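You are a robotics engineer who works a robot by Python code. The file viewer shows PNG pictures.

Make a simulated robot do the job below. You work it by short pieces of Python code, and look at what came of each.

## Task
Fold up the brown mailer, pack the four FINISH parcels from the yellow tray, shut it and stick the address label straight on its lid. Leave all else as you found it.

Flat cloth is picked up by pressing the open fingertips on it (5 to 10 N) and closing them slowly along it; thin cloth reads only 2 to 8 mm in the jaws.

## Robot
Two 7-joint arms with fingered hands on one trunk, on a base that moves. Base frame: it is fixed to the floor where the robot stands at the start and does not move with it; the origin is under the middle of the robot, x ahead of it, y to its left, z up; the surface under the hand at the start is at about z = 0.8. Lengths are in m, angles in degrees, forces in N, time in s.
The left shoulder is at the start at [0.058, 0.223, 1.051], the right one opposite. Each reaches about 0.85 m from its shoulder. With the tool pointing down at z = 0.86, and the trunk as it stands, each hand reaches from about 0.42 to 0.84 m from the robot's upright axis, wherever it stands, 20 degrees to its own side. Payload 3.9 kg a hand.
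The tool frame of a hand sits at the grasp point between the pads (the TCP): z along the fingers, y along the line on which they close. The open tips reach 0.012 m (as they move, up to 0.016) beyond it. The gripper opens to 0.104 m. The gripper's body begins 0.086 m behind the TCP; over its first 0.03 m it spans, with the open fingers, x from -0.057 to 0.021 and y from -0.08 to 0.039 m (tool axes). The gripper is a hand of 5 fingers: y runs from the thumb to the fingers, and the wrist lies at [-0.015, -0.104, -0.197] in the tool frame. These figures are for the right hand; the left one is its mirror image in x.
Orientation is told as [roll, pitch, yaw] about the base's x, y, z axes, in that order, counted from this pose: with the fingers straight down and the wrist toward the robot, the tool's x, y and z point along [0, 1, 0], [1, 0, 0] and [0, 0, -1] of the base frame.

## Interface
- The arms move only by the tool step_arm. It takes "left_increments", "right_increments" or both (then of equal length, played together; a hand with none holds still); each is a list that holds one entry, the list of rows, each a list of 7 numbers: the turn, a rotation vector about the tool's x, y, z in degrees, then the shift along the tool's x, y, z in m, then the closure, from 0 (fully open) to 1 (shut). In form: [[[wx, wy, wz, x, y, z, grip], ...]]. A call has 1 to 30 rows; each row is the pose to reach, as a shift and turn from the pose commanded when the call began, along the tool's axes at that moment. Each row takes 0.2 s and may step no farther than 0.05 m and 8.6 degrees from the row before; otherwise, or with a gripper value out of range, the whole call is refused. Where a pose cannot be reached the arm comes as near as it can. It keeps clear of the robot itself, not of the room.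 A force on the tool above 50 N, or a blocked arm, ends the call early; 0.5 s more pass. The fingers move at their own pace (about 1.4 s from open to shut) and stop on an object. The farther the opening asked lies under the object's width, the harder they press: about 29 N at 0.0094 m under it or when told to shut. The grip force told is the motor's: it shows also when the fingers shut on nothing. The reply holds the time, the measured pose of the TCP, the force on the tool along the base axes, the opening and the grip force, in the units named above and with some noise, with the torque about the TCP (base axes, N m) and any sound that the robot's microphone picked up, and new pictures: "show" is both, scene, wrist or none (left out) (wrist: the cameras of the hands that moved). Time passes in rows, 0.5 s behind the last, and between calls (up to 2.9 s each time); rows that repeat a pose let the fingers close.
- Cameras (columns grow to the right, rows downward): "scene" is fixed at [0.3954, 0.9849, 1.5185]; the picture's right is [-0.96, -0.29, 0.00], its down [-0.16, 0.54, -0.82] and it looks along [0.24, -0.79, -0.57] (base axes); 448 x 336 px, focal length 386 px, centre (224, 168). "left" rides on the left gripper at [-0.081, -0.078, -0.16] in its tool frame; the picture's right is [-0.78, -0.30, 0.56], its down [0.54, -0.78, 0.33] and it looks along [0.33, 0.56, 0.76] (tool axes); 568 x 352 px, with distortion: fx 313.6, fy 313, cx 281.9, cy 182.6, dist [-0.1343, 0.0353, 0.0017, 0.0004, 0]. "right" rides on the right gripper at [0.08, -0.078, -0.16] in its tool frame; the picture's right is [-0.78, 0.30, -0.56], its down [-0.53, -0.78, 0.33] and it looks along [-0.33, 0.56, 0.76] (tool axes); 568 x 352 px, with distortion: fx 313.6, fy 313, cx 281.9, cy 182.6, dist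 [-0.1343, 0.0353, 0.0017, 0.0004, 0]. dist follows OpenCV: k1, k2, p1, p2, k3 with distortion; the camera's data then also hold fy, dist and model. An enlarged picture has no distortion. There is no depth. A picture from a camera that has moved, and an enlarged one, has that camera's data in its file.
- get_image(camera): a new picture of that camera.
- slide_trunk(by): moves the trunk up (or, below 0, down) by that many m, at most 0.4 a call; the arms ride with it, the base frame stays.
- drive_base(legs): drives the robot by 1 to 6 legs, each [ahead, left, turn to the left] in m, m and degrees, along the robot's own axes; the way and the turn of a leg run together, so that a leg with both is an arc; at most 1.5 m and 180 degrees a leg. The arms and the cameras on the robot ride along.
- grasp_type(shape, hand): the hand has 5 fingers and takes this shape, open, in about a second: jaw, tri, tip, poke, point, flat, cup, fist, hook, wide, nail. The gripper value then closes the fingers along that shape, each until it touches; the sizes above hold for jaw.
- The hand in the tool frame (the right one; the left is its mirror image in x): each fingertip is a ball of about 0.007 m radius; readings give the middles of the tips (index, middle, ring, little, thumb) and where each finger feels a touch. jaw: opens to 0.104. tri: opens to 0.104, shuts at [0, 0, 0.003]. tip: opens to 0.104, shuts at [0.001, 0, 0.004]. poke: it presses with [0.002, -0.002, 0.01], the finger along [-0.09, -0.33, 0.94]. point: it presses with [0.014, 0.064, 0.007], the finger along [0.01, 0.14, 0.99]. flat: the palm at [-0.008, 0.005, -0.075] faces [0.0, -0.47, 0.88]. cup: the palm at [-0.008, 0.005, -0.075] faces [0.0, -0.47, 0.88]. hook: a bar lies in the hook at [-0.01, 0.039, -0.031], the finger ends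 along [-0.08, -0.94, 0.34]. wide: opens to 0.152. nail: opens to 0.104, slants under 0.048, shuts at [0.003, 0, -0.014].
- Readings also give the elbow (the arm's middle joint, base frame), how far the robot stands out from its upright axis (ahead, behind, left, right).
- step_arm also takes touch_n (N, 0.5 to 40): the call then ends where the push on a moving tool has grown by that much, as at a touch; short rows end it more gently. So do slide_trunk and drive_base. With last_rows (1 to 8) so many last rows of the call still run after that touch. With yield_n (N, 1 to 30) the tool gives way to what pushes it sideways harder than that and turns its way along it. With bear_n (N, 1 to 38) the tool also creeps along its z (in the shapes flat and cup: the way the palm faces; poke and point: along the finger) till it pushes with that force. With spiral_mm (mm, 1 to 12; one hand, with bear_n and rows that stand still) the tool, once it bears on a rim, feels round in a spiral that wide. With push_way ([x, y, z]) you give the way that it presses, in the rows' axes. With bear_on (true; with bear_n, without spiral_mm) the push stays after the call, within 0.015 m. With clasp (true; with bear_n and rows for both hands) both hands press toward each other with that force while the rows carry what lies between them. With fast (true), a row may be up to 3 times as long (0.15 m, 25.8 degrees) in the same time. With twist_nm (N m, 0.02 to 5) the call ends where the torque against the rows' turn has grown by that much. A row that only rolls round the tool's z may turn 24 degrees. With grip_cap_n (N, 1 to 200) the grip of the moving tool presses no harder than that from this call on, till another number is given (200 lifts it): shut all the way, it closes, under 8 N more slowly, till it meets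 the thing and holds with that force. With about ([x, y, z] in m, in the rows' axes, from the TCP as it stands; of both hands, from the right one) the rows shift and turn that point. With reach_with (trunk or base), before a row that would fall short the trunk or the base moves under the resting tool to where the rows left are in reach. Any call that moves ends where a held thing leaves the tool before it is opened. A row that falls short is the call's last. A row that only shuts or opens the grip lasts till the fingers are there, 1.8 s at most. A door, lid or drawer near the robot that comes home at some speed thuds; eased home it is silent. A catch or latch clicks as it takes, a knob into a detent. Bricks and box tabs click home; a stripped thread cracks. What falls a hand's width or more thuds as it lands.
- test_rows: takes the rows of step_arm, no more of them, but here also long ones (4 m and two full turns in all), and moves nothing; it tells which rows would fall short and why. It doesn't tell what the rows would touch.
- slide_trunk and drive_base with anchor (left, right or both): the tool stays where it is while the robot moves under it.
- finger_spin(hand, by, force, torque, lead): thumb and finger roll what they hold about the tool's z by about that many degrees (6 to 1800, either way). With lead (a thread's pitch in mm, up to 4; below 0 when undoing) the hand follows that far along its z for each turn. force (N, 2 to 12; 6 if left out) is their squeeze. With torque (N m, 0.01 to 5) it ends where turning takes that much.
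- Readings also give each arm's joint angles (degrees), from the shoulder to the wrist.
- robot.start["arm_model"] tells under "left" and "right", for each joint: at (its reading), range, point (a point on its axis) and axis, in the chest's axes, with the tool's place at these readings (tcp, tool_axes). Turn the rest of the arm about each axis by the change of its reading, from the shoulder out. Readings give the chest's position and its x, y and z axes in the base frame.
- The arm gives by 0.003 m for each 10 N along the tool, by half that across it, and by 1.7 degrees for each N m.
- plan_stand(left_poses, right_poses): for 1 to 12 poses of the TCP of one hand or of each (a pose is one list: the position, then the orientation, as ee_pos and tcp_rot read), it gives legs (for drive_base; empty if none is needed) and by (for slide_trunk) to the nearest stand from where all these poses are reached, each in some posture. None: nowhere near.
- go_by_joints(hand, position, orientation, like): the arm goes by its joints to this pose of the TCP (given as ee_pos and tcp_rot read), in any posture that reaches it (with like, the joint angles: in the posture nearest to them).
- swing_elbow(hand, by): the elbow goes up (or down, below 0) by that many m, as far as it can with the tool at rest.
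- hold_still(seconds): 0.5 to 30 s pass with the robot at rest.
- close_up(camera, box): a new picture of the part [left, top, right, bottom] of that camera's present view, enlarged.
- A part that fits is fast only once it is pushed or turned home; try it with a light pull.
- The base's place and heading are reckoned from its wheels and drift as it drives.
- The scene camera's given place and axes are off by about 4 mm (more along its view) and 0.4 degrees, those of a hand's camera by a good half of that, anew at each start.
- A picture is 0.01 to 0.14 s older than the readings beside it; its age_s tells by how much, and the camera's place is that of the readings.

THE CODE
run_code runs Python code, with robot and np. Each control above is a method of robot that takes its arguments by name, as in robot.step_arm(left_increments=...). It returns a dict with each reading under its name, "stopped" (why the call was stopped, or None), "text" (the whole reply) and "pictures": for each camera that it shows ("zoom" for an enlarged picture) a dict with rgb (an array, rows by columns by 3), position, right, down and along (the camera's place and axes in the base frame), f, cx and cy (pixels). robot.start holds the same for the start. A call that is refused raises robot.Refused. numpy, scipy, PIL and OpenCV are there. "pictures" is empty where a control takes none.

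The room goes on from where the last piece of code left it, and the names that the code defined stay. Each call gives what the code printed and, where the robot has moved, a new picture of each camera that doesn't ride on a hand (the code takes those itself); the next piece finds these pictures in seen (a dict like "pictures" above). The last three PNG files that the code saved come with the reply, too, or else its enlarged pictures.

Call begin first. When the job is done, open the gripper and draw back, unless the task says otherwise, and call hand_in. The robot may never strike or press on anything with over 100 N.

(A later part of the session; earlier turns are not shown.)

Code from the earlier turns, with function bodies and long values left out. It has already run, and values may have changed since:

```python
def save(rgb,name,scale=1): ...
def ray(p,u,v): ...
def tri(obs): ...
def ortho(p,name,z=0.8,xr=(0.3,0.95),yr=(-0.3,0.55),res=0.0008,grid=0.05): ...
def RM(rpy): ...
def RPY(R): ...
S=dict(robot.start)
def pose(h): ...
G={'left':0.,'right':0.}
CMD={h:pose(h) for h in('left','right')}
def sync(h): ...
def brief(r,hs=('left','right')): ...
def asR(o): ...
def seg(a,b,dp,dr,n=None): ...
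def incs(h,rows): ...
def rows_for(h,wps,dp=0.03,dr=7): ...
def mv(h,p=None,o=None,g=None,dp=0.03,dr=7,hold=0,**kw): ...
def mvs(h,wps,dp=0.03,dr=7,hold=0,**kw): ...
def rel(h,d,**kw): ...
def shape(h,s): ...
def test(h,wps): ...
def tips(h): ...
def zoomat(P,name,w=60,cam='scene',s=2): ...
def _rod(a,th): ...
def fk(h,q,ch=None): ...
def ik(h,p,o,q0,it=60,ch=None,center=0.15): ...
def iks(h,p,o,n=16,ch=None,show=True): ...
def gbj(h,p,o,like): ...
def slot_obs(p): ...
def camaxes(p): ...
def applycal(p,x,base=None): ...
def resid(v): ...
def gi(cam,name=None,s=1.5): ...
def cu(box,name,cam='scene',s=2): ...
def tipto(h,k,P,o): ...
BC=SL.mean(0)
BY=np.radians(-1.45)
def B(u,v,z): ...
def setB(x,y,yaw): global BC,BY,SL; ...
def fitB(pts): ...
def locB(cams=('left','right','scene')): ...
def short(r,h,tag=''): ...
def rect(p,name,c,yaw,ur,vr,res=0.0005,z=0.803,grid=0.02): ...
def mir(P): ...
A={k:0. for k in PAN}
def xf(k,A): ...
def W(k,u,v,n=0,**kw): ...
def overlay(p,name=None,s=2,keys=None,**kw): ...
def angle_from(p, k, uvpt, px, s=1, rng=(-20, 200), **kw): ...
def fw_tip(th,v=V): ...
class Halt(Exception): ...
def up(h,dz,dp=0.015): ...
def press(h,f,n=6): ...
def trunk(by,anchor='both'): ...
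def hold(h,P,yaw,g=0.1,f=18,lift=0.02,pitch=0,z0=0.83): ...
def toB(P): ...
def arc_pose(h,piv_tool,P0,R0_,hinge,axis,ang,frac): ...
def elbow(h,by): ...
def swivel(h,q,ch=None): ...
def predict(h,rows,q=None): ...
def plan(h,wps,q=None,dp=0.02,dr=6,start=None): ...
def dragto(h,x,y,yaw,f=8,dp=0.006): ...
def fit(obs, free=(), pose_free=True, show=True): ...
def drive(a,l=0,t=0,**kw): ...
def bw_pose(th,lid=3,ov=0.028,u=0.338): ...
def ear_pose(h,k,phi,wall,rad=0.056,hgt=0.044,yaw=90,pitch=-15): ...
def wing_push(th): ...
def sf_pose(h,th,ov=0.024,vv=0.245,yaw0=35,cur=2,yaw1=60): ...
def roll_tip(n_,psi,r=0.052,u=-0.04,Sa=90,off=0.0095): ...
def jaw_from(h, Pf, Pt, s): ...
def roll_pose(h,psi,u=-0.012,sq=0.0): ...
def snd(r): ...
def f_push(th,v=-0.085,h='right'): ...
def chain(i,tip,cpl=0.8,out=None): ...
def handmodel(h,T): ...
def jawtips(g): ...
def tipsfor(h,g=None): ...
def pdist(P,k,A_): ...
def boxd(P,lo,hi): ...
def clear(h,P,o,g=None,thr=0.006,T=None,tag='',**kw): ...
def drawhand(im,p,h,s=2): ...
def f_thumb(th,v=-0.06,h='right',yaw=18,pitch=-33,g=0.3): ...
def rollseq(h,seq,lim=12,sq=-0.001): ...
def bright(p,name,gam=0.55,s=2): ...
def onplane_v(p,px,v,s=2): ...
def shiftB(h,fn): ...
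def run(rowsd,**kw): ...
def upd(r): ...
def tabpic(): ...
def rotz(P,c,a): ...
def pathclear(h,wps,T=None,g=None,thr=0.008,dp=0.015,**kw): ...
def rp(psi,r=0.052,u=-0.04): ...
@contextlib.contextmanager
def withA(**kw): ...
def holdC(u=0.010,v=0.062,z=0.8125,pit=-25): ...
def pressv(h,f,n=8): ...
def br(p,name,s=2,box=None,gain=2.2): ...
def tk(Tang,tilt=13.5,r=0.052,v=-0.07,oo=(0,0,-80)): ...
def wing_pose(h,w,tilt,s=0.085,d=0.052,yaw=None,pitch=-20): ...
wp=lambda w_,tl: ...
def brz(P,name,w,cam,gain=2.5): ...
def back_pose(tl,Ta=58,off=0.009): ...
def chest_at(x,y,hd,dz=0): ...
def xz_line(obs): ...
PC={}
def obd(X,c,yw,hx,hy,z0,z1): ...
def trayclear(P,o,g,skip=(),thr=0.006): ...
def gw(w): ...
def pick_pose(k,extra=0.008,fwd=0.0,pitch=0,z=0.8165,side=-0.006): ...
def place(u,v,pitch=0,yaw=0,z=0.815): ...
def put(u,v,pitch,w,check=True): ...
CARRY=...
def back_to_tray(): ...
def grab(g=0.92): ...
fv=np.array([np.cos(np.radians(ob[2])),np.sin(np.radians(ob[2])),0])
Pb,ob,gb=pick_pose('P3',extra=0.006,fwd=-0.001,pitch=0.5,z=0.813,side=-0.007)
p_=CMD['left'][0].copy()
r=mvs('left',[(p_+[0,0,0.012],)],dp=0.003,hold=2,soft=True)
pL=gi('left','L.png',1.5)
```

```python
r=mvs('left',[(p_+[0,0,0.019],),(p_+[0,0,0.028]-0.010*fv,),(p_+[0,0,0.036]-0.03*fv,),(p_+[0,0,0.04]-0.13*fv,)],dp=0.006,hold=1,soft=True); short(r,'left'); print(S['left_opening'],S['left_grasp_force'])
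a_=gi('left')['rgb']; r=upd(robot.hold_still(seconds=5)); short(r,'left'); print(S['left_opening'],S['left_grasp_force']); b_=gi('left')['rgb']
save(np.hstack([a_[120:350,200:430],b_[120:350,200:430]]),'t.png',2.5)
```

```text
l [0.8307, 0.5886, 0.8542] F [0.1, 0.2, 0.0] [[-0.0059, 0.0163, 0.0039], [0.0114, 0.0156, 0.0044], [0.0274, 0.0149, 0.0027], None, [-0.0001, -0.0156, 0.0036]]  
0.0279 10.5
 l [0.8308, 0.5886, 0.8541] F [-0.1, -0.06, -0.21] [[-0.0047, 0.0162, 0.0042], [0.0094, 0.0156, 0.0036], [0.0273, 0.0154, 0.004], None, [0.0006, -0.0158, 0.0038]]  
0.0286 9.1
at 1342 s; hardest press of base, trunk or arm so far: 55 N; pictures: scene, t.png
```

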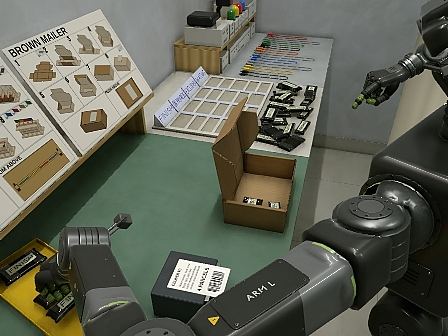

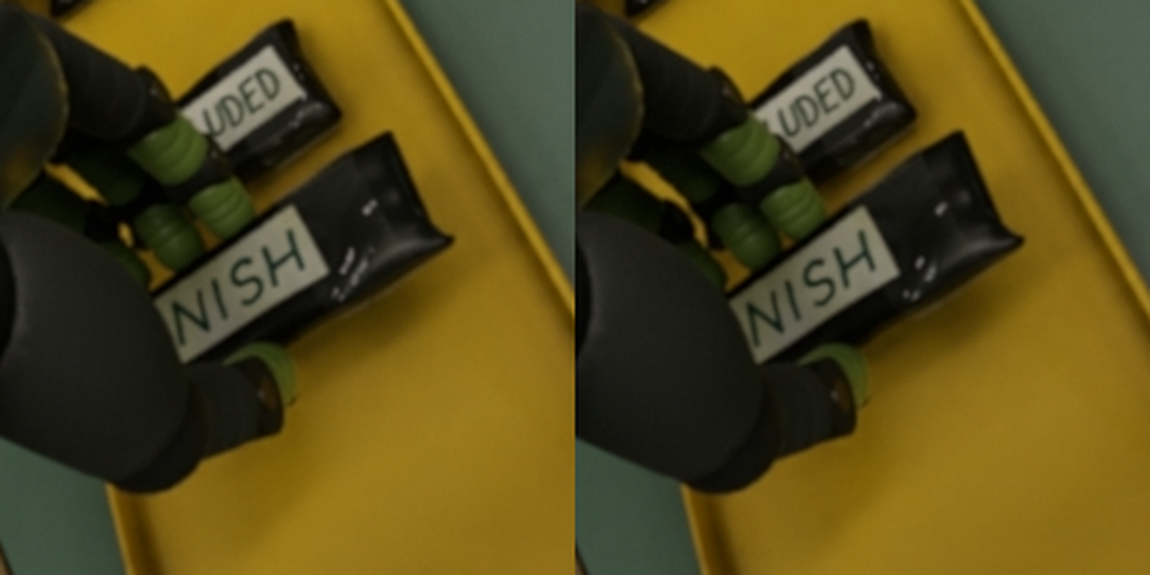

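```python
mvs('left',CARRY,dp=0.02); print(S['left_opening'])
put(0.024,-0.049,-2,0.03)
pL=gi('left','L.png',2)
```

```text
0.0293
plan left err 0.0000 margin 15 at 12/18 [106, -8, -110, 86, 72, -92, 126] elbow zmin 1.108 wrist zmin 1.008 end q [91, -6, -109, 80, 56, -91, 123] elbow [0.56 0.35 1.11]
path: mid0-lid 2@[0.564, 0.072, 0.85], mid1-lid 2@[0.564, 0.072, 0.85], mid1-K 4@[0.564, 0.072, 0.85]
down l [0.5643, 0.0719, 0.8178] F [-0.1, -0.2, 2.2] [[-0.0073, 0.0165, 0.0059], [0.0103, 0.0165, 0.0067], [0.0271, 0.0164, 0.0058], None, [0.0002, -0.0158, 0.0042]] stopped in row 5 (left hand): the force on the tool changed by as much as was asked; the commanded pose now lies on the row's line, as far along as the tool got 
open l [0.5631, 0.073, 0.8161] F [0.18, 0.06, 0.21] None  
0.0361
at 1366 s; hardest press of base, trunk or arm so far: 55 N; pictures: scene, L.png
```

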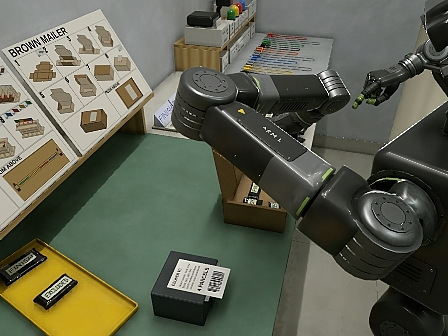

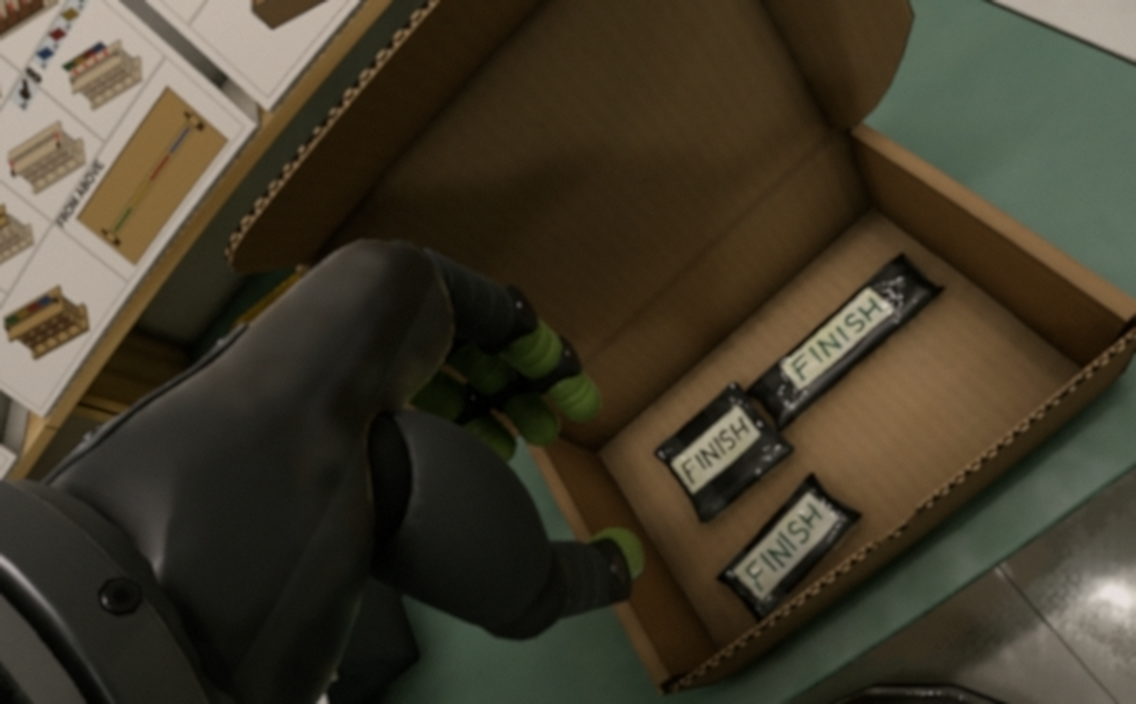

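```python
back_to_tray()
del PC['P3']
mv('left',[0.84,0.60,0.89],[0,-8,-17])
V5=gi('left'); o1=ortho(V5,'o1.png',z=0.813,xr=(0.84,1.12),yr=(0.42,0.66),res=0.0004,grid=0.02)
shape('left','point'); upd(robot.hold_still(seconds=1.5)); T_=S['left_fingertips']; print(T_)
def trayclearT(P,o,T,thr=0.006):
    global jawtips
    sv=jawtips; jawtips=lambda g: np.array(T)*[-1,1,1]
    try: trayclear(P,o,0,thr=thr)
    finally: jawtips=sv
c,y,l,w=PC['P4']; f4=np.array([np.cos(np.radians(y)),np.sin(np.radians(y)),0])
for pt in (-5,-10,-15):
    for z in (0.838,0.82):
        oo=[0,pt,-12]; tp=c+0.037*f4; tp[2]=z; print(pt,z); trayclearT(tipto('left',0,tp,oo),oo,T_,thr=0.012)
```

```text
[[-0.0143, 0.0627, 0.0006], [0.0095, -0.0074, -0.0572], [0.0253, -0.0108, -0.0631], [0.0372, -0.0095, -0.0669], [-0.0181, 0.0306, -0.0269]]
-5 0.838
   palm-shelf -5, wrist-shelf 9
-5 0.82
   idx2-rimF 1, idx2-P4 3, wrist-shelf 10, palm-shelf 11, idx1-P4 11, thb2-P4 12
-10 0.838
   palm-shelf 7
-10 0.82
   idx2-rimF 1, idx2-P4 3, thb2-P4 9, idx1-P4 10
-15 0.838
   clear
-15 0.82
   idx2-rimF 1, idx2-P4 2, thb2-P4 5, mid1-P4 7, idx1-P4 9, thb1-P4 9, mid0-P4 10, mid2-P4 12
at 1378 s; hardest press of base, trunk or arm so far: 55 N; pictures: scene, o1.png
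```

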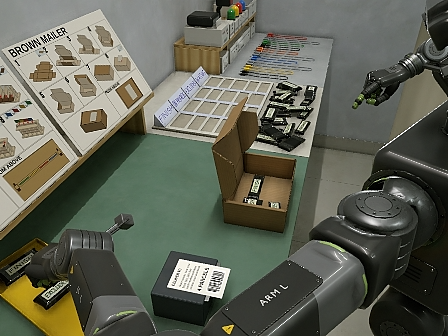

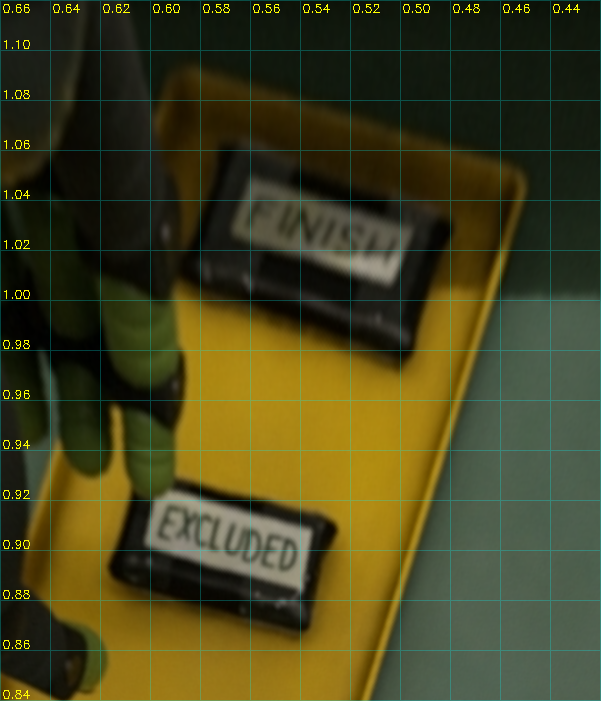

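```python
oo=[0,-13,-12]
def tp4(d,z): 
    p=c+d*f4; p[2]=z; return tipto('left',0,p,oo),oo
wps=[tp4(-0.08,0.846),tp4(-0.02,0.839)]
plan('left',wps+[tp4(0.036,0.838),tp4(0.036,0.818)]); trayclearT(*tp4(-0.02,0.839),T_,0.008); trayclearT(*tp4(-0.08,0.846),T_,0.008)
mvs('left',wps,dp=0.012)
r=run({'left':rows_for('left',[tp4(0.035,0.838)],0.004)},touch_n=3); short(r,'left')
if not r['stopped']:
    r=run({'left':rows_for('left',[tp4(0.0355,0.818)],0.002)},touch_n=2.5); short(r,'left'); print(tips('left')[0])
pL=gi('left','L.png',1.5)
```

```text
plan left err 0.0000 margin 44 at 0/12 [85, 88, -96, 100, 55, -37, 46] elbow zmin 1.065 wrist zmin 0.973 end q [70, 58, -82, 55, 61, -26, 33] elbow [0.59 0.71 1.07]
   idx2-P4 6
   clear
 l [0.9977, 0.5527, 0.8245] F [0.1, 0.0, -0.6] None  
 l [0.9989, 0.5518, 0.8044] F [0.3, -0.3, -0.3] None  
[1.0559 0.5253 0.8182]
at 1388 s; hardest press of base, trunk or arm so far: 55 N; pictures: scene, L.png
```

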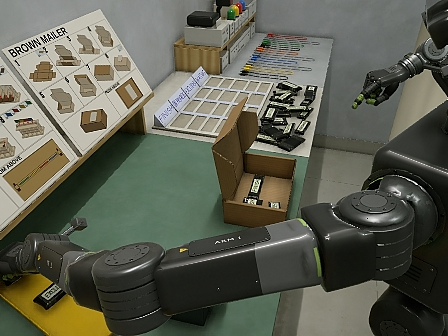

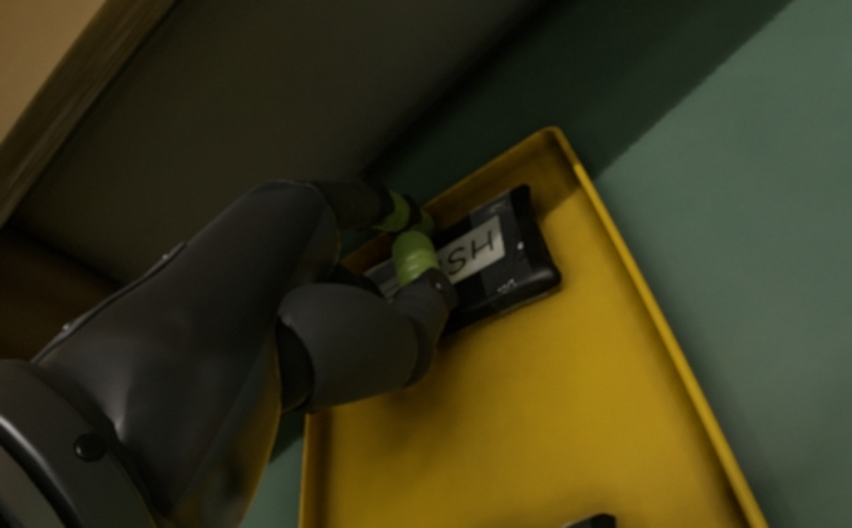

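```python
r=run({'left':rows_for('left',[tp4(0.033,0.8148),tp4(-0.014,0.8148)],0.003)},touch_n=5); short(r,'left'); print(tips('left')[0])
mvs('left',[tp4(-0.008,0.838),tp4(-0.07,0.85)],dp=0.008)
mv('left',[0.85,0.61,0.885],[0,-5,-17],dp=0.015)
shape('left','jaw'); mv('left',g=0.3,hold=2)
V6=gi('left','L.png',2); o1=ortho(V6,'o1.png',z=0.812,xr=(0.84,1.12),yr=(0.42,0.66),res=0.0004,grid=0.02)
```

```text
l [0.952, 0.5694, 0.8012] F [0.5, -0.4, 0.4] None  
[1.009 0.543 0.815]
at 1399 s; hardest press of base, trunk or arm so far: 55 N; pictures: scene, L.png, o1.png
```

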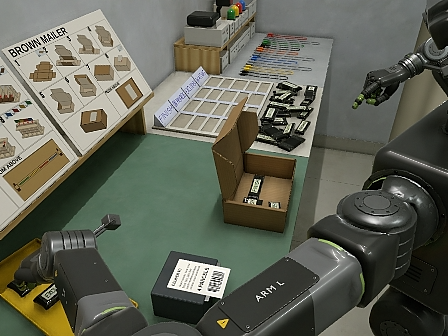

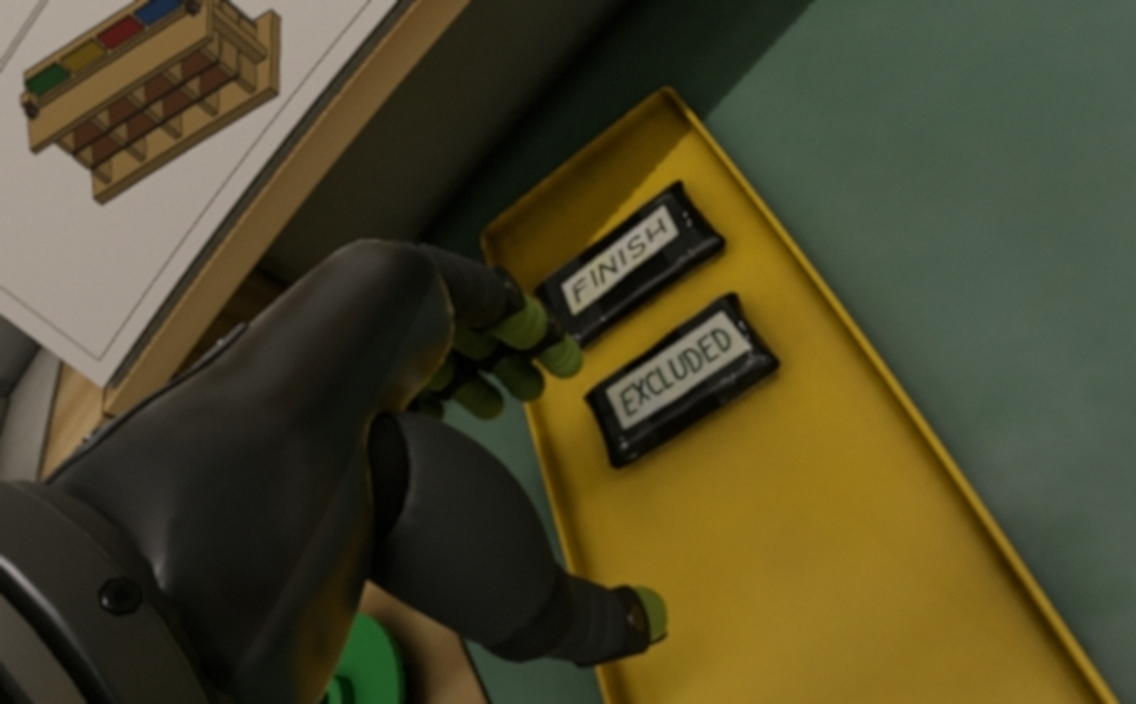

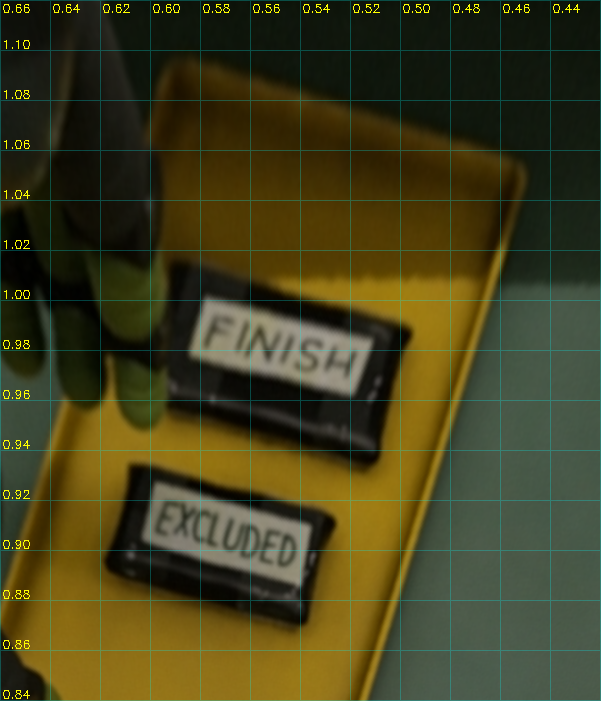

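```python
PC['P4']=(np.array([0.975,0.5515,0.813]),-15.5,0.097,0.055)
g4=gw(0.062); th_off=(jawtips(g4)*[-1,1,1])[4]
Pb,ob,_=pick_pose('P4',fwd=0.0,pitch=0.3,z=0.8155,side=-0.007); thb=Pb+RM(ob)@th_off
f4=np.array([np.cos(np.radians(-15.5)),np.sin(np.radians(-15.5)),0])
def ap(d,z,pt):
    p=thb+d*f4; p[2]=z; oo=[0,pt,-15.5]; return tipto('left',th_off,p,oo),oo,g4
seq4=[(-0.09,0.84,-15),(-0.03,0.836,-17),(-0.003,0.835,-17),(0,0.828,-12),(0,0.822,-7),(0,0.817,-3),(0,0.8135,0.3)]
for a in seq4: print(a,ap(*a)[0].round(3)); trayclear(*ap(*a),thr=0.01)
```

```text
(-0.09, 0.84, -15) [0.884 0.569 0.853]
   clear
(-0.03, 0.836, -17) [0.942 0.553 0.85 ]
   thb2-EX 3
(-0.003, 0.835, -17) [0.968 0.546 0.849]
   palm-shelf 6, rng0-shelf 6, lit0-shelf 7, mid0-shelf 7
(0, 0.828, -12) [0.972 0.545 0.839]
   thb2-P4 7, palm-shelf 7, thb2-EX 9
(0, 0.822, -7) [0.972 0.545 0.83 ]
   thb2-P4 4, idx2-P4 6, thb2-EX 6, mid2-P4 7, rng2-P4 9
(0, 0.817, -3) [0.973 0.545 0.822]
   idx2-P4 3, mid2-P4 3, thb2-P4 4, rng2-P4 4, thb2-EX 4, thb1-EX 8
(0, 0.8135, 0.3) [0.973 0.545 0.816]
   idx2-P4 2, mid2-P4 2, rng2-P4 3, thb2-EX 4, thb2-P4 4, thb1-EX 6, lit2-P4 6
at 1399 s; hardest press of base, trunk or arm so far: 55 N; pictures: none, as the robot has not moved
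```

```python
plan('left',[ap(*a) for a in seq4])
mvs('left',[ap(*a) for a in seq4[:2]],dp=0.012,dr=4,hold=2)
r=run({'left':rows_for('left',[ap(*a) for a in seq4[2:]],0.004,2)},touch_n=4); short(r,'left'); print(S['left_tcp_rot'])
pL=gi('left','L.png',1.5)
```

```text
plan left err 0.0000 margin 48 at 0/13 [82, 87, -93, 96, 60, -37, 40] elbow zmin 1.079 wrist zmin 1.007 end q [75, 56, -81, 51, 78, -42, 13] elbow [0.6  0.69 1.08]
 l [0.9738, 0.5454, 0.8161] F [-0.5, 0.2, 3.1] [[-0.0102, 0.0398, 0.0122], [0.0075, 0.0384, 0.0126], None, None, None]  
[0.3, 0.2, -15.6]
at 1405 s; hardest press of base, trunk or arm so far: 55 N; pictures: scene, L.png
```

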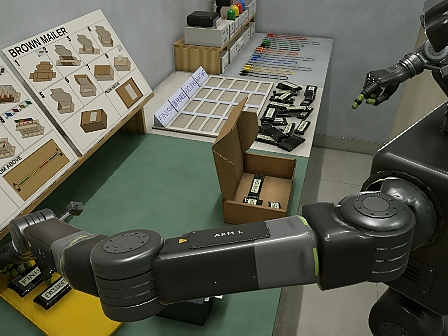

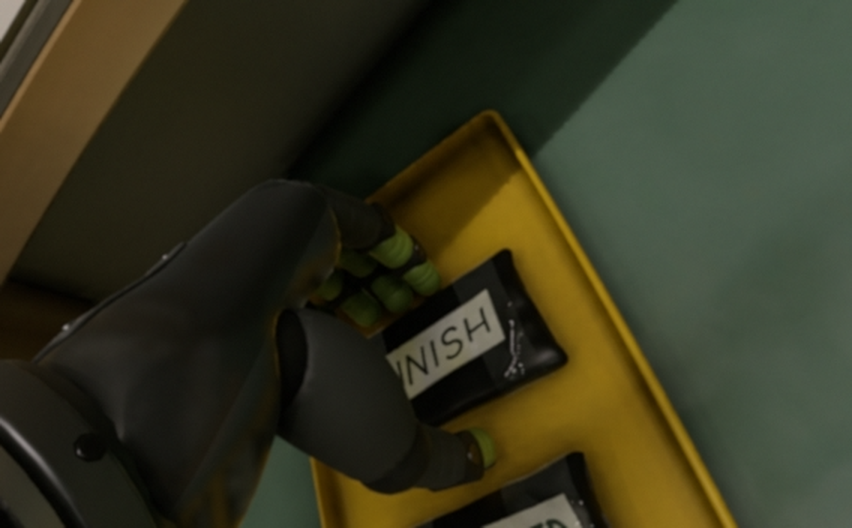

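```python
r=run({'left':[(CMD['left'][0],CMD['left'][1],G['left'])]*2+[(CMD['left'][0],CMD['left'][1],0.65)]*5},bear_n=4,grip_cap_n=10,soft=True); short(r,'left'); print(S['left_opening'],S['left_grasp_force'])
if S['left_grasp_force']>8:
    out=[(0,0.817,-3),(0,0.822,-7),(-0.002,0.828,-12),(-0.010,0.837,-15),(-0.03,0.843,-13),(-0.07,0.85,-5),(-0.14,0.855,0)]
    for a in out[3:5]: trayclear(*ap(*a),skip=('P4',),thr=0.008)
    r=mvs('left',[ap(*a)[:2] for a in out],dp=0.005,dr=2,hold=1,soft=True); short(r,'left'); print(S['left_opening'],S['left_grasp_force'])
pL=gi('left','L.png',1.5)
```

```text
l [0.974, 0.5449, 0.8158] F [0.23, 0.17, 3.47] [[-0.007, 0.0277, 0.0064], [0.0093, 0.0269, 0.0065], [0.0272, 0.0253, 0.0017], None, [-0.0018, -0.0287, 0.0034]]  
0.0485 9.7
   rng0-shelf 7, palm-shelf 8
   clear
 l [0.8363, 0.5829, 0.8561] F [-0.3, -0.5, -0.7] [[-0.006, 0.0253, 0.0043], [0.0097, 0.0263, 0.0037], [0.0274, 0.026, 0.0026], None, [-0.0012, -0.0267, 0.0039]]  
0.0473 10.0
at 1416 s; hardest press of base, trunk or arm so far: 55 N; pictures: scene, L.png
```

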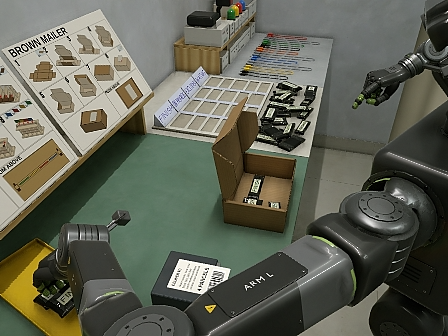

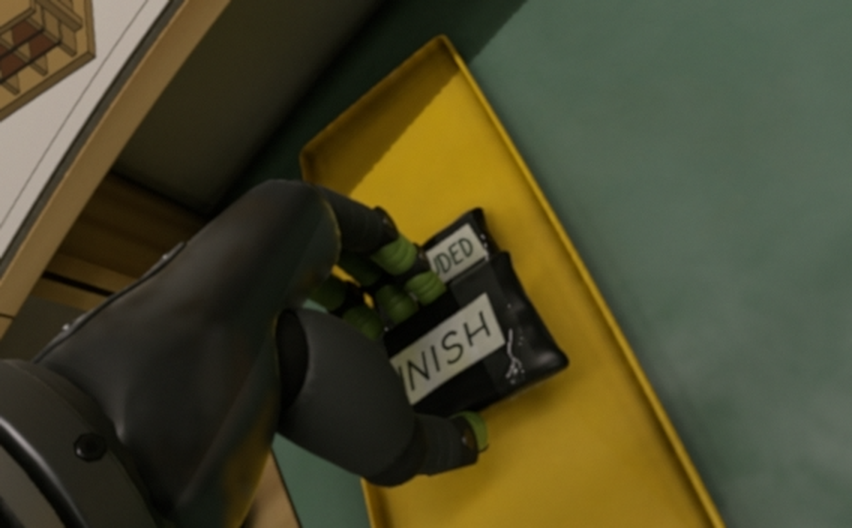

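```python
P_,o_2=place(-0.026,-0.052,11,z=0.822); clear('left',P_,o_2,gw(0.056),thr=0.006)
mvs('left',CARRY,dp=0.02); print(S['left_opening'])
put(-0.026,-0.052,11,0.05)
pL=gi('left','L.png',2)
zt=cu([0,215,160,335],'z1.png','scene',1.5)
```

```text
idx2-base 1, mid2-base 1, thb1-F 2, thb2-F 2, idx2-table 4, mid2-table 4, thb0-F 4, rng2-base 5
0.0474
plan left err 0.0000 margin 17 at 17/18 [90, -6, -106, 80, 66, -87, 122] elbow zmin 1.114 wrist zmin 1.029 end q [90, -6, -106, 80, 66, -87, 122] elbow [0.56 0.35 1.11]
path: clear
down l [0.5143, 0.0676, 0.8227] F [-0.5, 0.2, -0.1] [[-0.0055, 0.0266, 0.0056], [0.0112, 0.0268, 0.0049], [0.0271, 0.0261, 0.0065], None, [-0.0004, -0.027, 0.0042]] stopped in row 4 (left hand): the force on the tool changed by as much as was asked; the commanded pose now lies on the row's line, as far along as the tool got 
open l [0.5141, 0.0682, 0.825] F [-0.3, -0.05, -0.13] None  
0.0569
at 1440 s; hardest press of base, trunk or arm so far: 55 N; pictures: scene, L.png, z1.png
```

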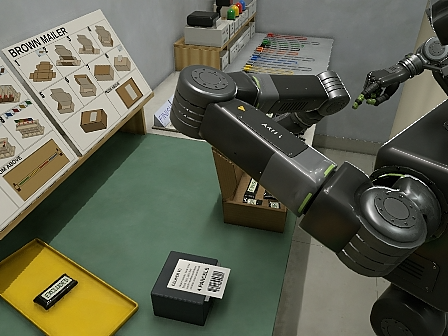

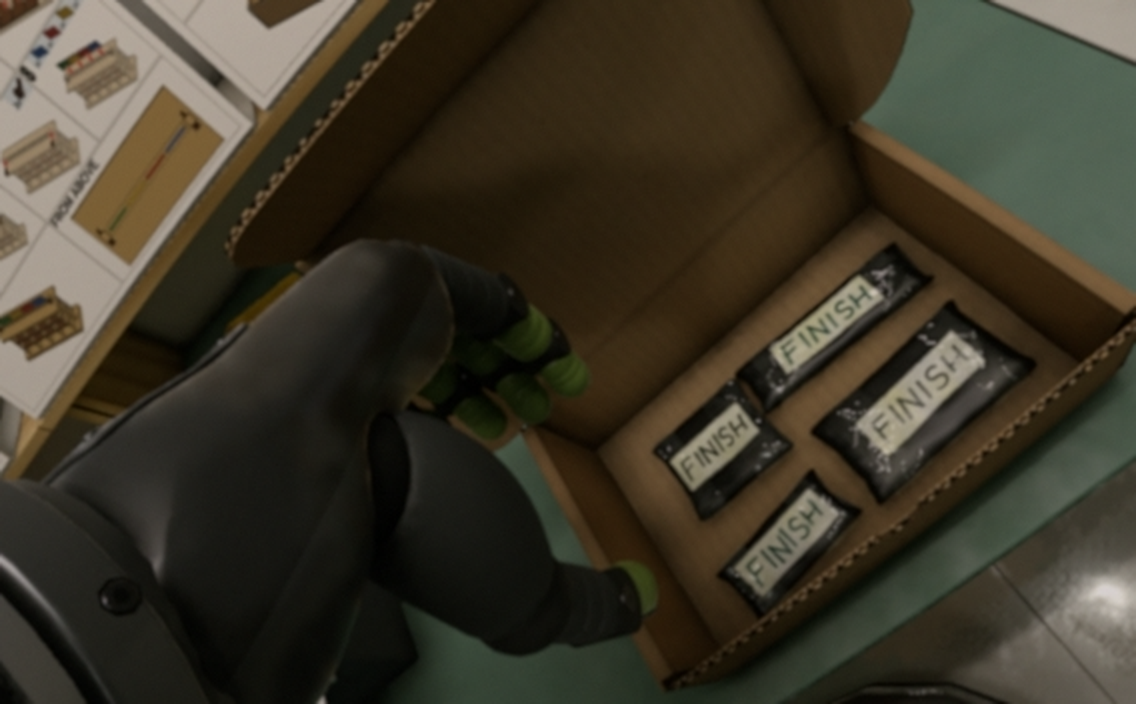

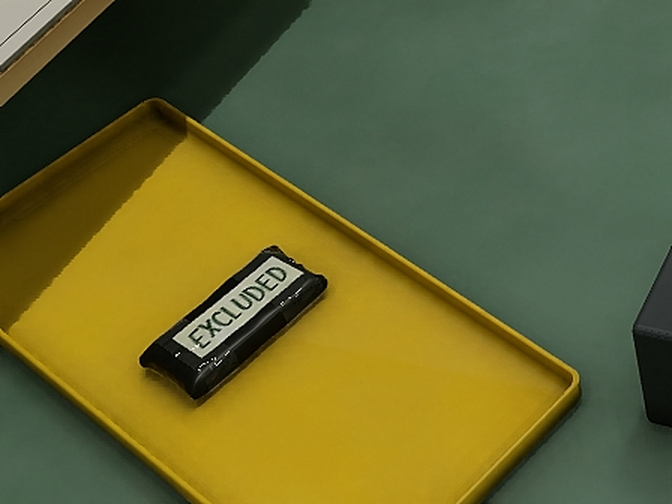

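```python
mvs('left',[([0.52,0.23,1.07],[0,5,-25]),([0.62,0.38,1.10],[0,0,-50])],dp=0.03)
r=upd(robot.drive_base(legs=[[-0.0606,-0.035,0],[0,0,30],[0,-0.262,0]])); sync('left'); sync('right'); print(r['stopped'],S['robot x, y, heading'],S['left_ee_pos'],S['left_tcp_rot'],S['left_elbow'],S['right_ee_pos'],S['right_elbow'])
z_=cu([0,5,160,150],'z1.png','scene',2.6)
shape('left','point')
pL=gi('left'); overlay(pL,'oL.png',2)
```

```text
None [0.1031, 0.116, -0.9] [0.4923, 0.3307, 1.1003] [-0.2, 0.0, -20.7] [0.2641, 0.635, 1.1928] [0.4283, -0.2492, 1.0225] [0.1212, -0.3958, 0.9844]
at 1450 s; hardest press of base, trunk or arm so far: 55 N; pictures: scene, z1.png, oL.png
```

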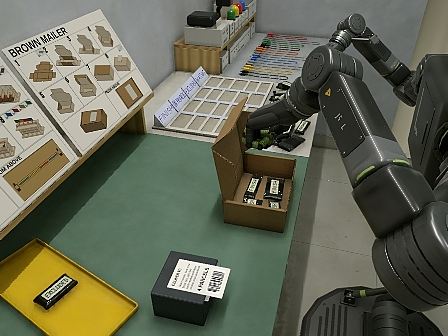

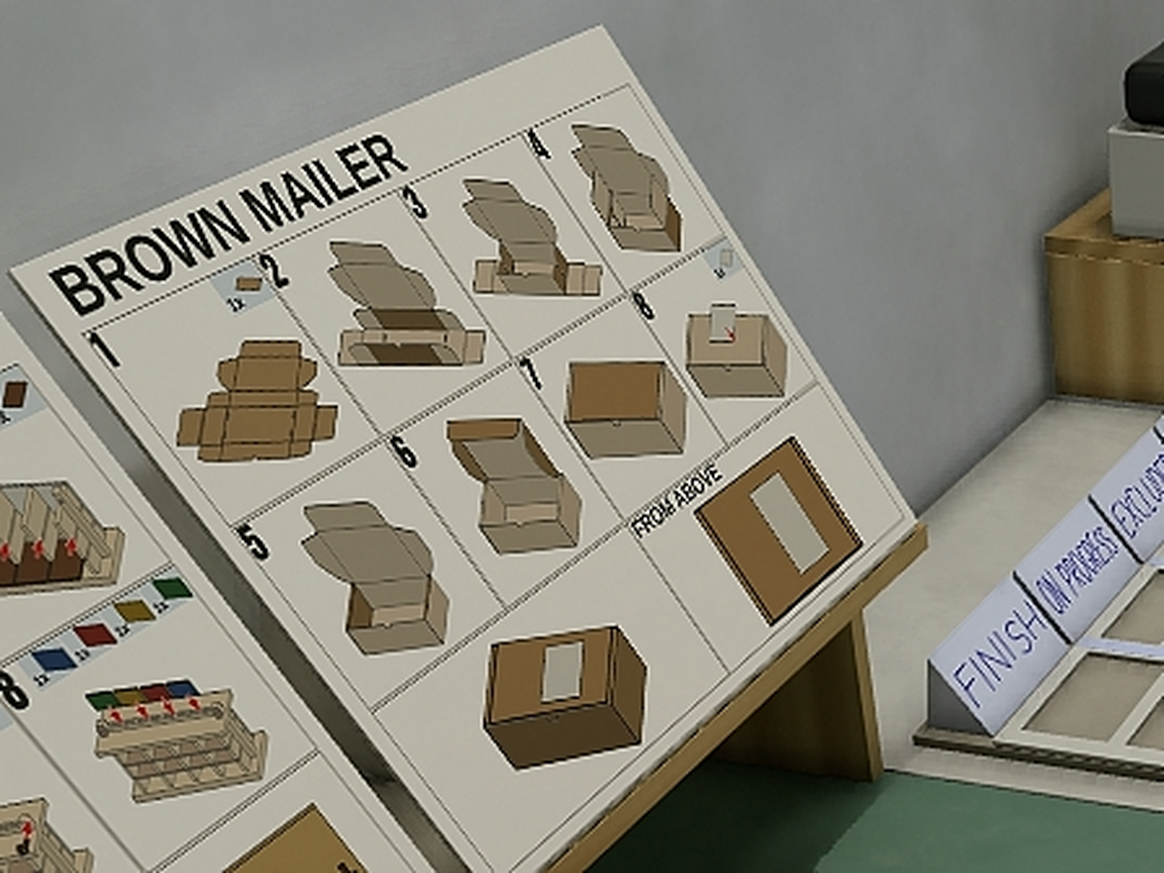

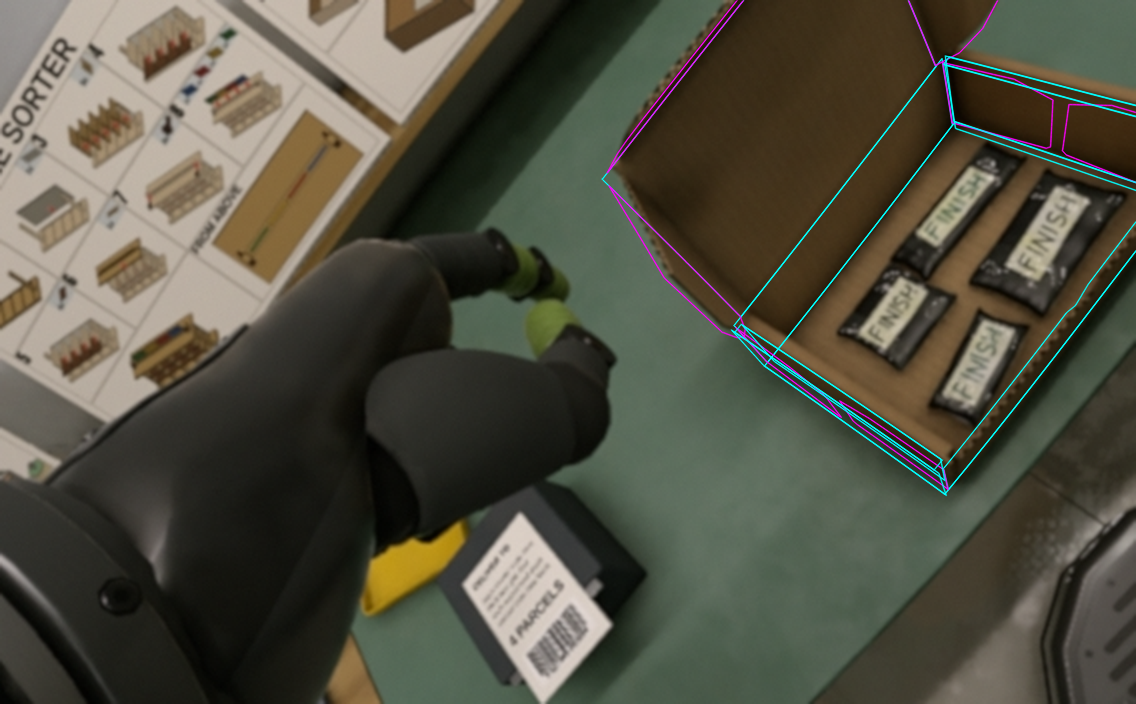

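```python
shape('left','jaw')
wl=[([0.50,0.33,1.04],[0,-10,-50],0.2),([0.50,0.33,0.99],[0,-25,-80],0.2)]; wr=[([0.47,-0.12,1.0],[0,-22,75])]
plan('left',wl); plan('right',wr); pathclear('left',wl,thr=0.02); pathclear('right',wr,T=S['right_fingertips'],thr=0.02)
mvs('left',wl); mvs('right',wr); print(S['left_joint angles'],S['left_elbow'],S['right_joint angles'],S['right_elbow'])
pL=gi('left','L.png',2); pR=gi('right','R.png',2)
```

```text
plan left err 0.0000 margin 15 at 1/12 [107, 73, -77, 129, 91, -71, 30] elbow zmin 1.119 wrist zmin 1.125 end q [72, 78, -69, 110, 139, -54, -66] elbow [0.22 0.65 1.12]
plan right err 0.0000 margin 27 at 4/7 [13, 67, 9, 117, 117, -74, -43] elbow zmin 0.992 wrist zmin 1.144 end q [25, 63, -5, 117, 115, -73, -42] elbow [ 0.19 -0.4   1.01]
path: clear
path: clear
[79.8, 77.9, -77.8, 110.2, 141.3, -53.1, -66.9] [0.221, 0.6523, 1.1254] [23.7, 59.3, -0.7, 117.0, 112.4, -77.0, -41.0] [0.1955, -0.3886, 0.9924]
at 1456 s; hardest press of base, trunk or arm so far: 55 N; pictures: scene, L.png, R.png
```

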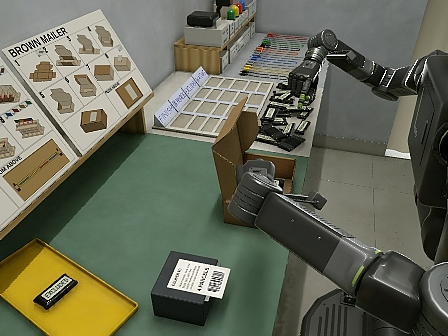

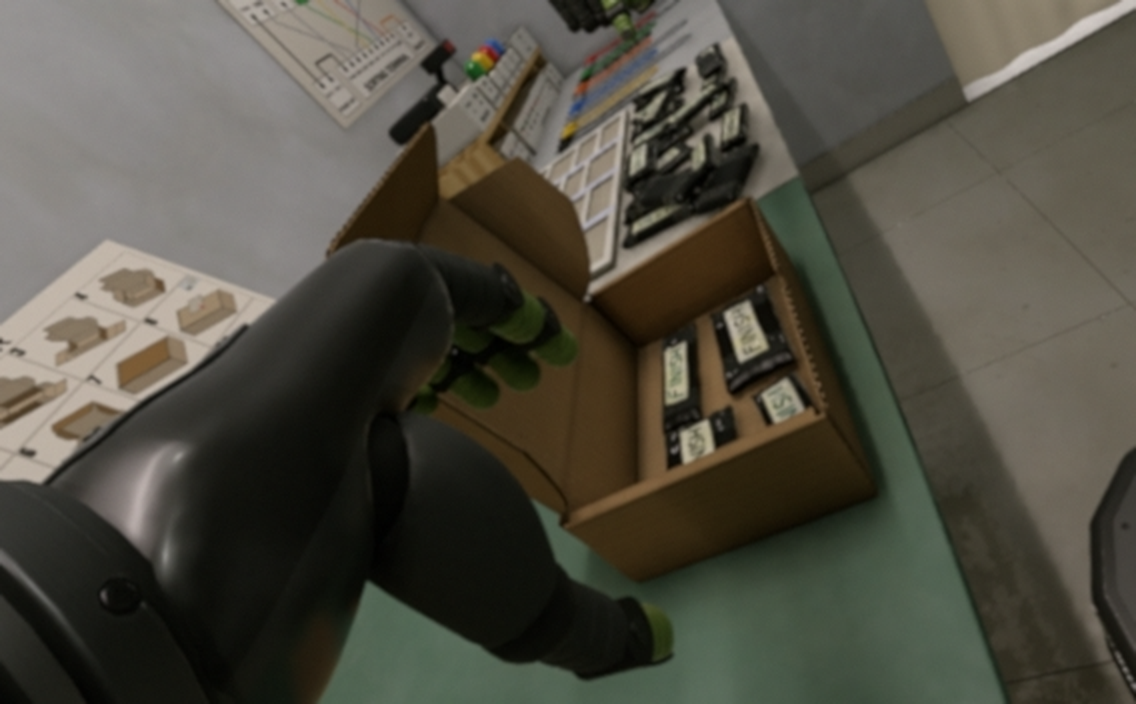

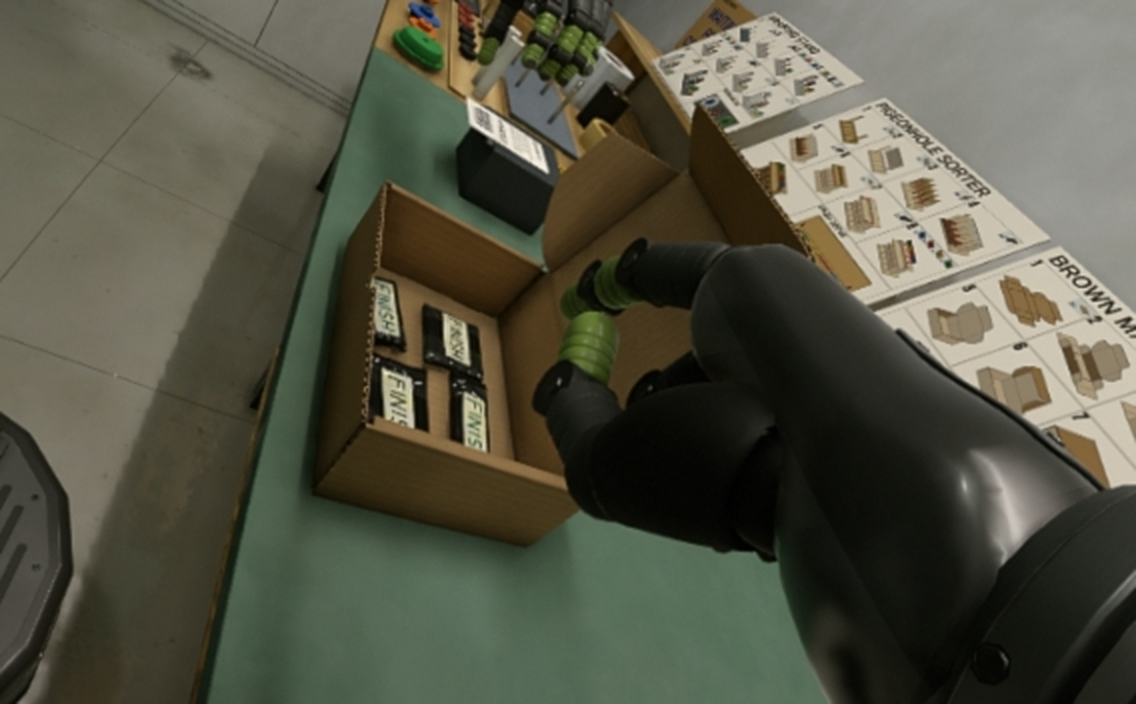

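```python
oL=[(pL,2,'F',(-0.152,-0.122,-0.0015),(751,197)),(pL,2,'F',(-0.152,0.123,-0.0015),(829,414)),(pL,2,'base',(-0.080,0.1245,-0.001),(877,497)),(pL,2,'base',(0.080,0.1245,-0.001),(639,583)),(pL,2,'base',(0.079,-0.1155),(638,347)),(pL,2,'lid',(0.306,-0.1115),(440,197)),(pL,2,'wR',(0.279,-0.176),(517,158)),(pL,2,'T',((0.375,-0.09,-0.0015),(0.375,0.09,-0.0015)),(380,185))]
oR=[(pR,2,'F',(-0.152,-0.123,-0.0015),(365,423)),(pR,2,'F',(-0.152,0.122,-0.0015),(387,182)),(pR,2,'base',(-0.080,-0.1245,-0.001),(314,493)),(pR,2,'base',(0.080,-0.1245,-0.001),(526,547)),(pR,2,'base',(0.079,0.1155),(498,318)),(pR,2,'lid',(0.306,0.1115),(687,170)),(pR,2,'wL',(0.279,0.176),(612,134)),(pR,2,'T',((0.375,-0.09,-0.0015),(0.375,0.09,-0.0015)),(760,185))]
fit(oL,free=('F','lid','T','wR')); BL=(BC.copy(),BY)
fit(oR,free=('F','lid','T','wL')); BR=(BC.copy(),BY)
fit(oL+oR,free=('F','lid','T','wL','wR'))
overlay(pL,'oL.png',2); overlay(pR,'oR.png',2); print(A)
```

```text
fit B [0.5365 0.1109] 1.13 {'F': np.float64(89.8), 'lid': np.float64(-11.6), 'T': np.float64(59.6), 'wR': np.float64(90.8)} res mm [1.9 1.9 2.  1.4 3.6 2.1 2.8 0. ]
fit B [0.5396 0.1159] 1.4 {'F': np.float64(89.2), 'lid': np.float64(-10.5), 'T': np.float64(57.3), 'wL': np.float64(82.3)} res mm [1.3 0.7 0.8 1.1 3.  1.7 1.7 0. ]
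fit B [0.5374 0.113 ] 1.35 {'F': np.float64(89.7), 'lid': np.float64(-10.8), 'T': np.float64(58.1), 'wL': np.float64(82.0), 'wR': np.float64(89.5)} res mm [0.3 2.  2.4 2.9 5.8 1.7 2.  1.  1.1 2.1 4.  1.7 4.5 1.9 1.1 1. ]
{'base': 0.0, 'F': np.float64(89.71687140632993), 'K': 89, 'lid': np.float64(-10.763646343383408), 'T': np.float64(58.07578058005345), 'eKL': 88, 'eFL': 90, 'wL': np.float64(82.00570558161986), 'SL': 90, 'PL': 90, 'IL': 90, 'eKR': 87, 'eFR': 87, 'wR': np.float64(89.49945694121331), 'SR': 90, 'PR': 90, 'IR': 90}
at 1456 s; hardest press of base, trunk or arm so far: 55 N; pictures: oL.png, oR.png
```

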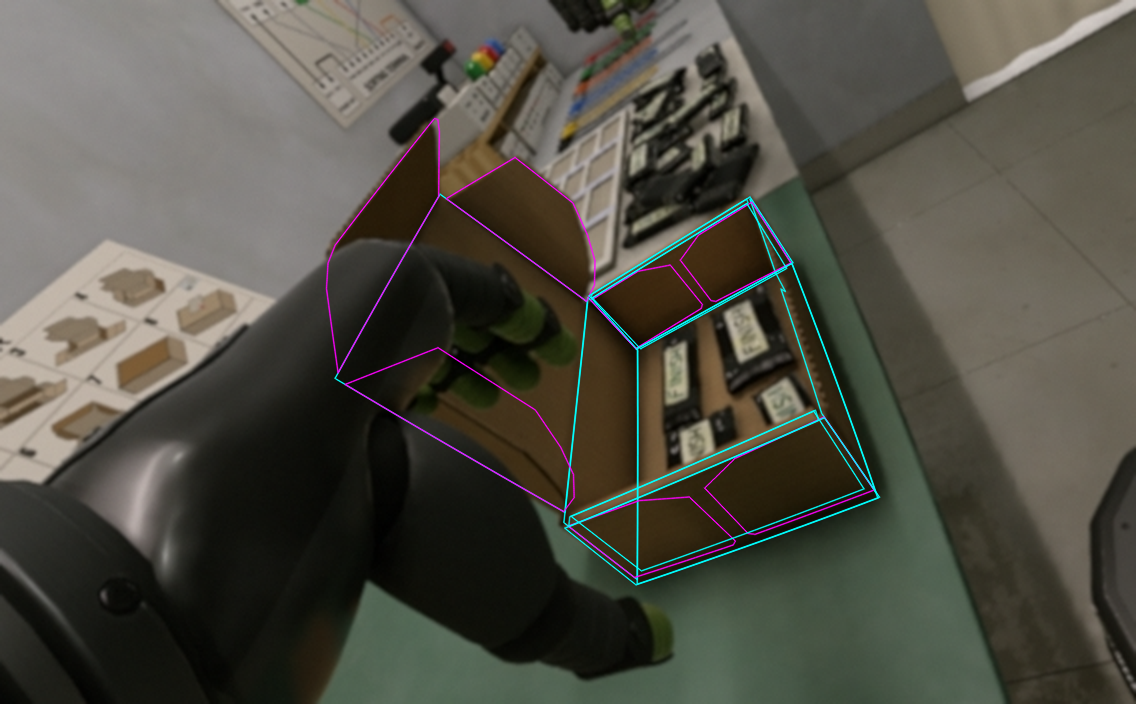

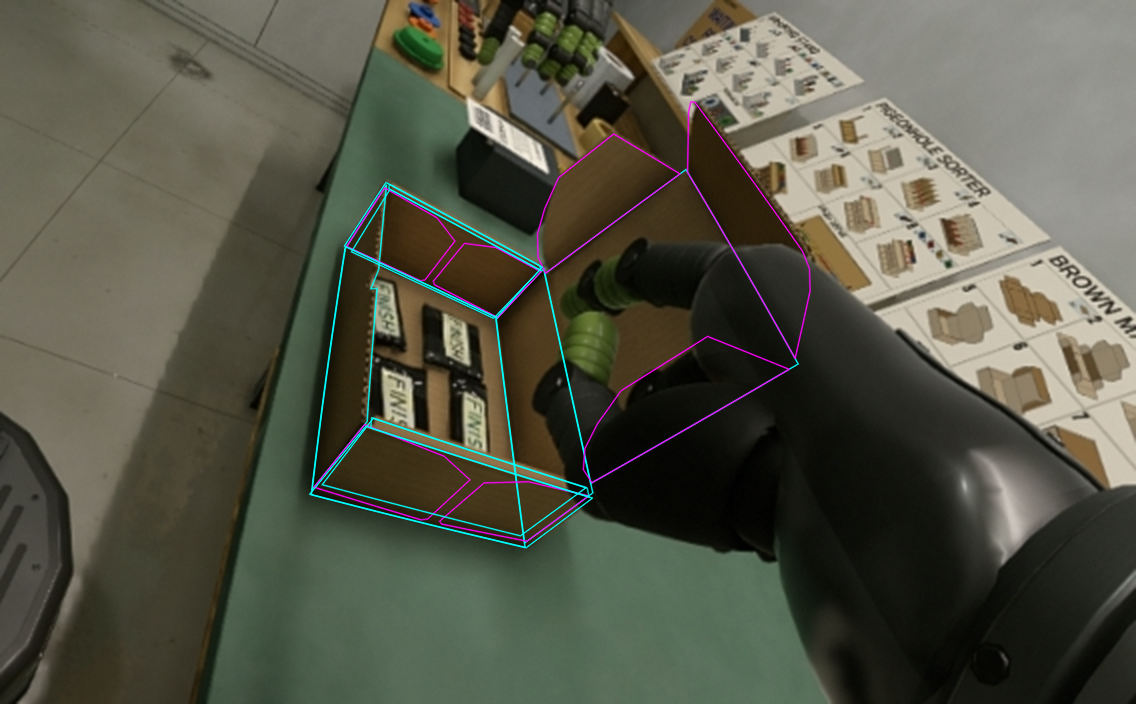

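```python
A.update(wL=58,wR=62,T=58); TR_=S['right_fingertips']; yb=np.degrees(BY)
mv('left',[0.50,0.37,0.99])
def tuck_pose(h,beta,Ta,d=0.03,v=-0.05,off=0.0095,oo=None):
    s=1 if h=='right' else -1
    oo=[0,-10,yb+s*78] if oo is None else oo
    return tipto(h,0,W('T',0.307+d,v,-off,K=89,lid=beta+1,T=Ta),oo),oo
wps=[(tipto('right',0,B(0.0,-0.15,1.09),[0,-10,yb+78]),[0,-10,yb+78]),(tuck_pose('right',-12,58,off=0.03)[0]+[0,0,0.02],[0,-10,yb+78]),tuck_pose('right',-12,58,off=0.018)]
pathclear('right',wps,T=TR_); plan('right',wps+[tuck_pose('right',b,60) for b in (-12,0,15)])
mvs('right',wps,dp=0.02)
for b in (-12,-6,0,7,14):
    r=mv('right',*tuck_pose('right',b,62),dp=0.004,hold=2); short(r,'right',b)
    if np.linalg.norm(r['right_mean force'])>6: break
pL=gi('left'); overlay(pL,'oL.png',2,lid=b+1,T=62)
```

```text
path: idx2-T 7@[0.609, -0.038, 1.079]
plan right err 0.0000 margin 24 at 5/22 [70, 50, -33, 98, 108, -91, -33] elbow zmin 1.004 wrist zmin 1.163 end q [75, 45, -53, 102, 104, -74, -28] elbow [ 0.35 -0.33  1.08]
-12 r [0.6369, 0.0007, 1.0428] F [-0.1, -0.25, -0.02] None  
-6 r [0.6184, 0.0038, 1.041] F [0.38, -0.54, 0.31] [[0.018, 0.0611, 0.0046], None, None, None, None]  
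0 r [0.6002, 0.0033, 1.0411] F [0.67, 0.12, 0.81] [[0.017, 0.0608, 0.005], None, None, None, None]  
7 r [0.5797, 0.0032, 1.037] F [0.59, -0.83, 1.0] [[0.016, 0.0608, 0.0055], None, None, None, None]  
14 r [0.5579, 0.0027, 1.0301] F [0.6, 0.11, 1.03] [[0.0166, 0.061, 0.0049], None, None, None, None]
at 1470 s; hardest press of base, trunk or arm so far: 55 N; pictures: scene, oL.png
```

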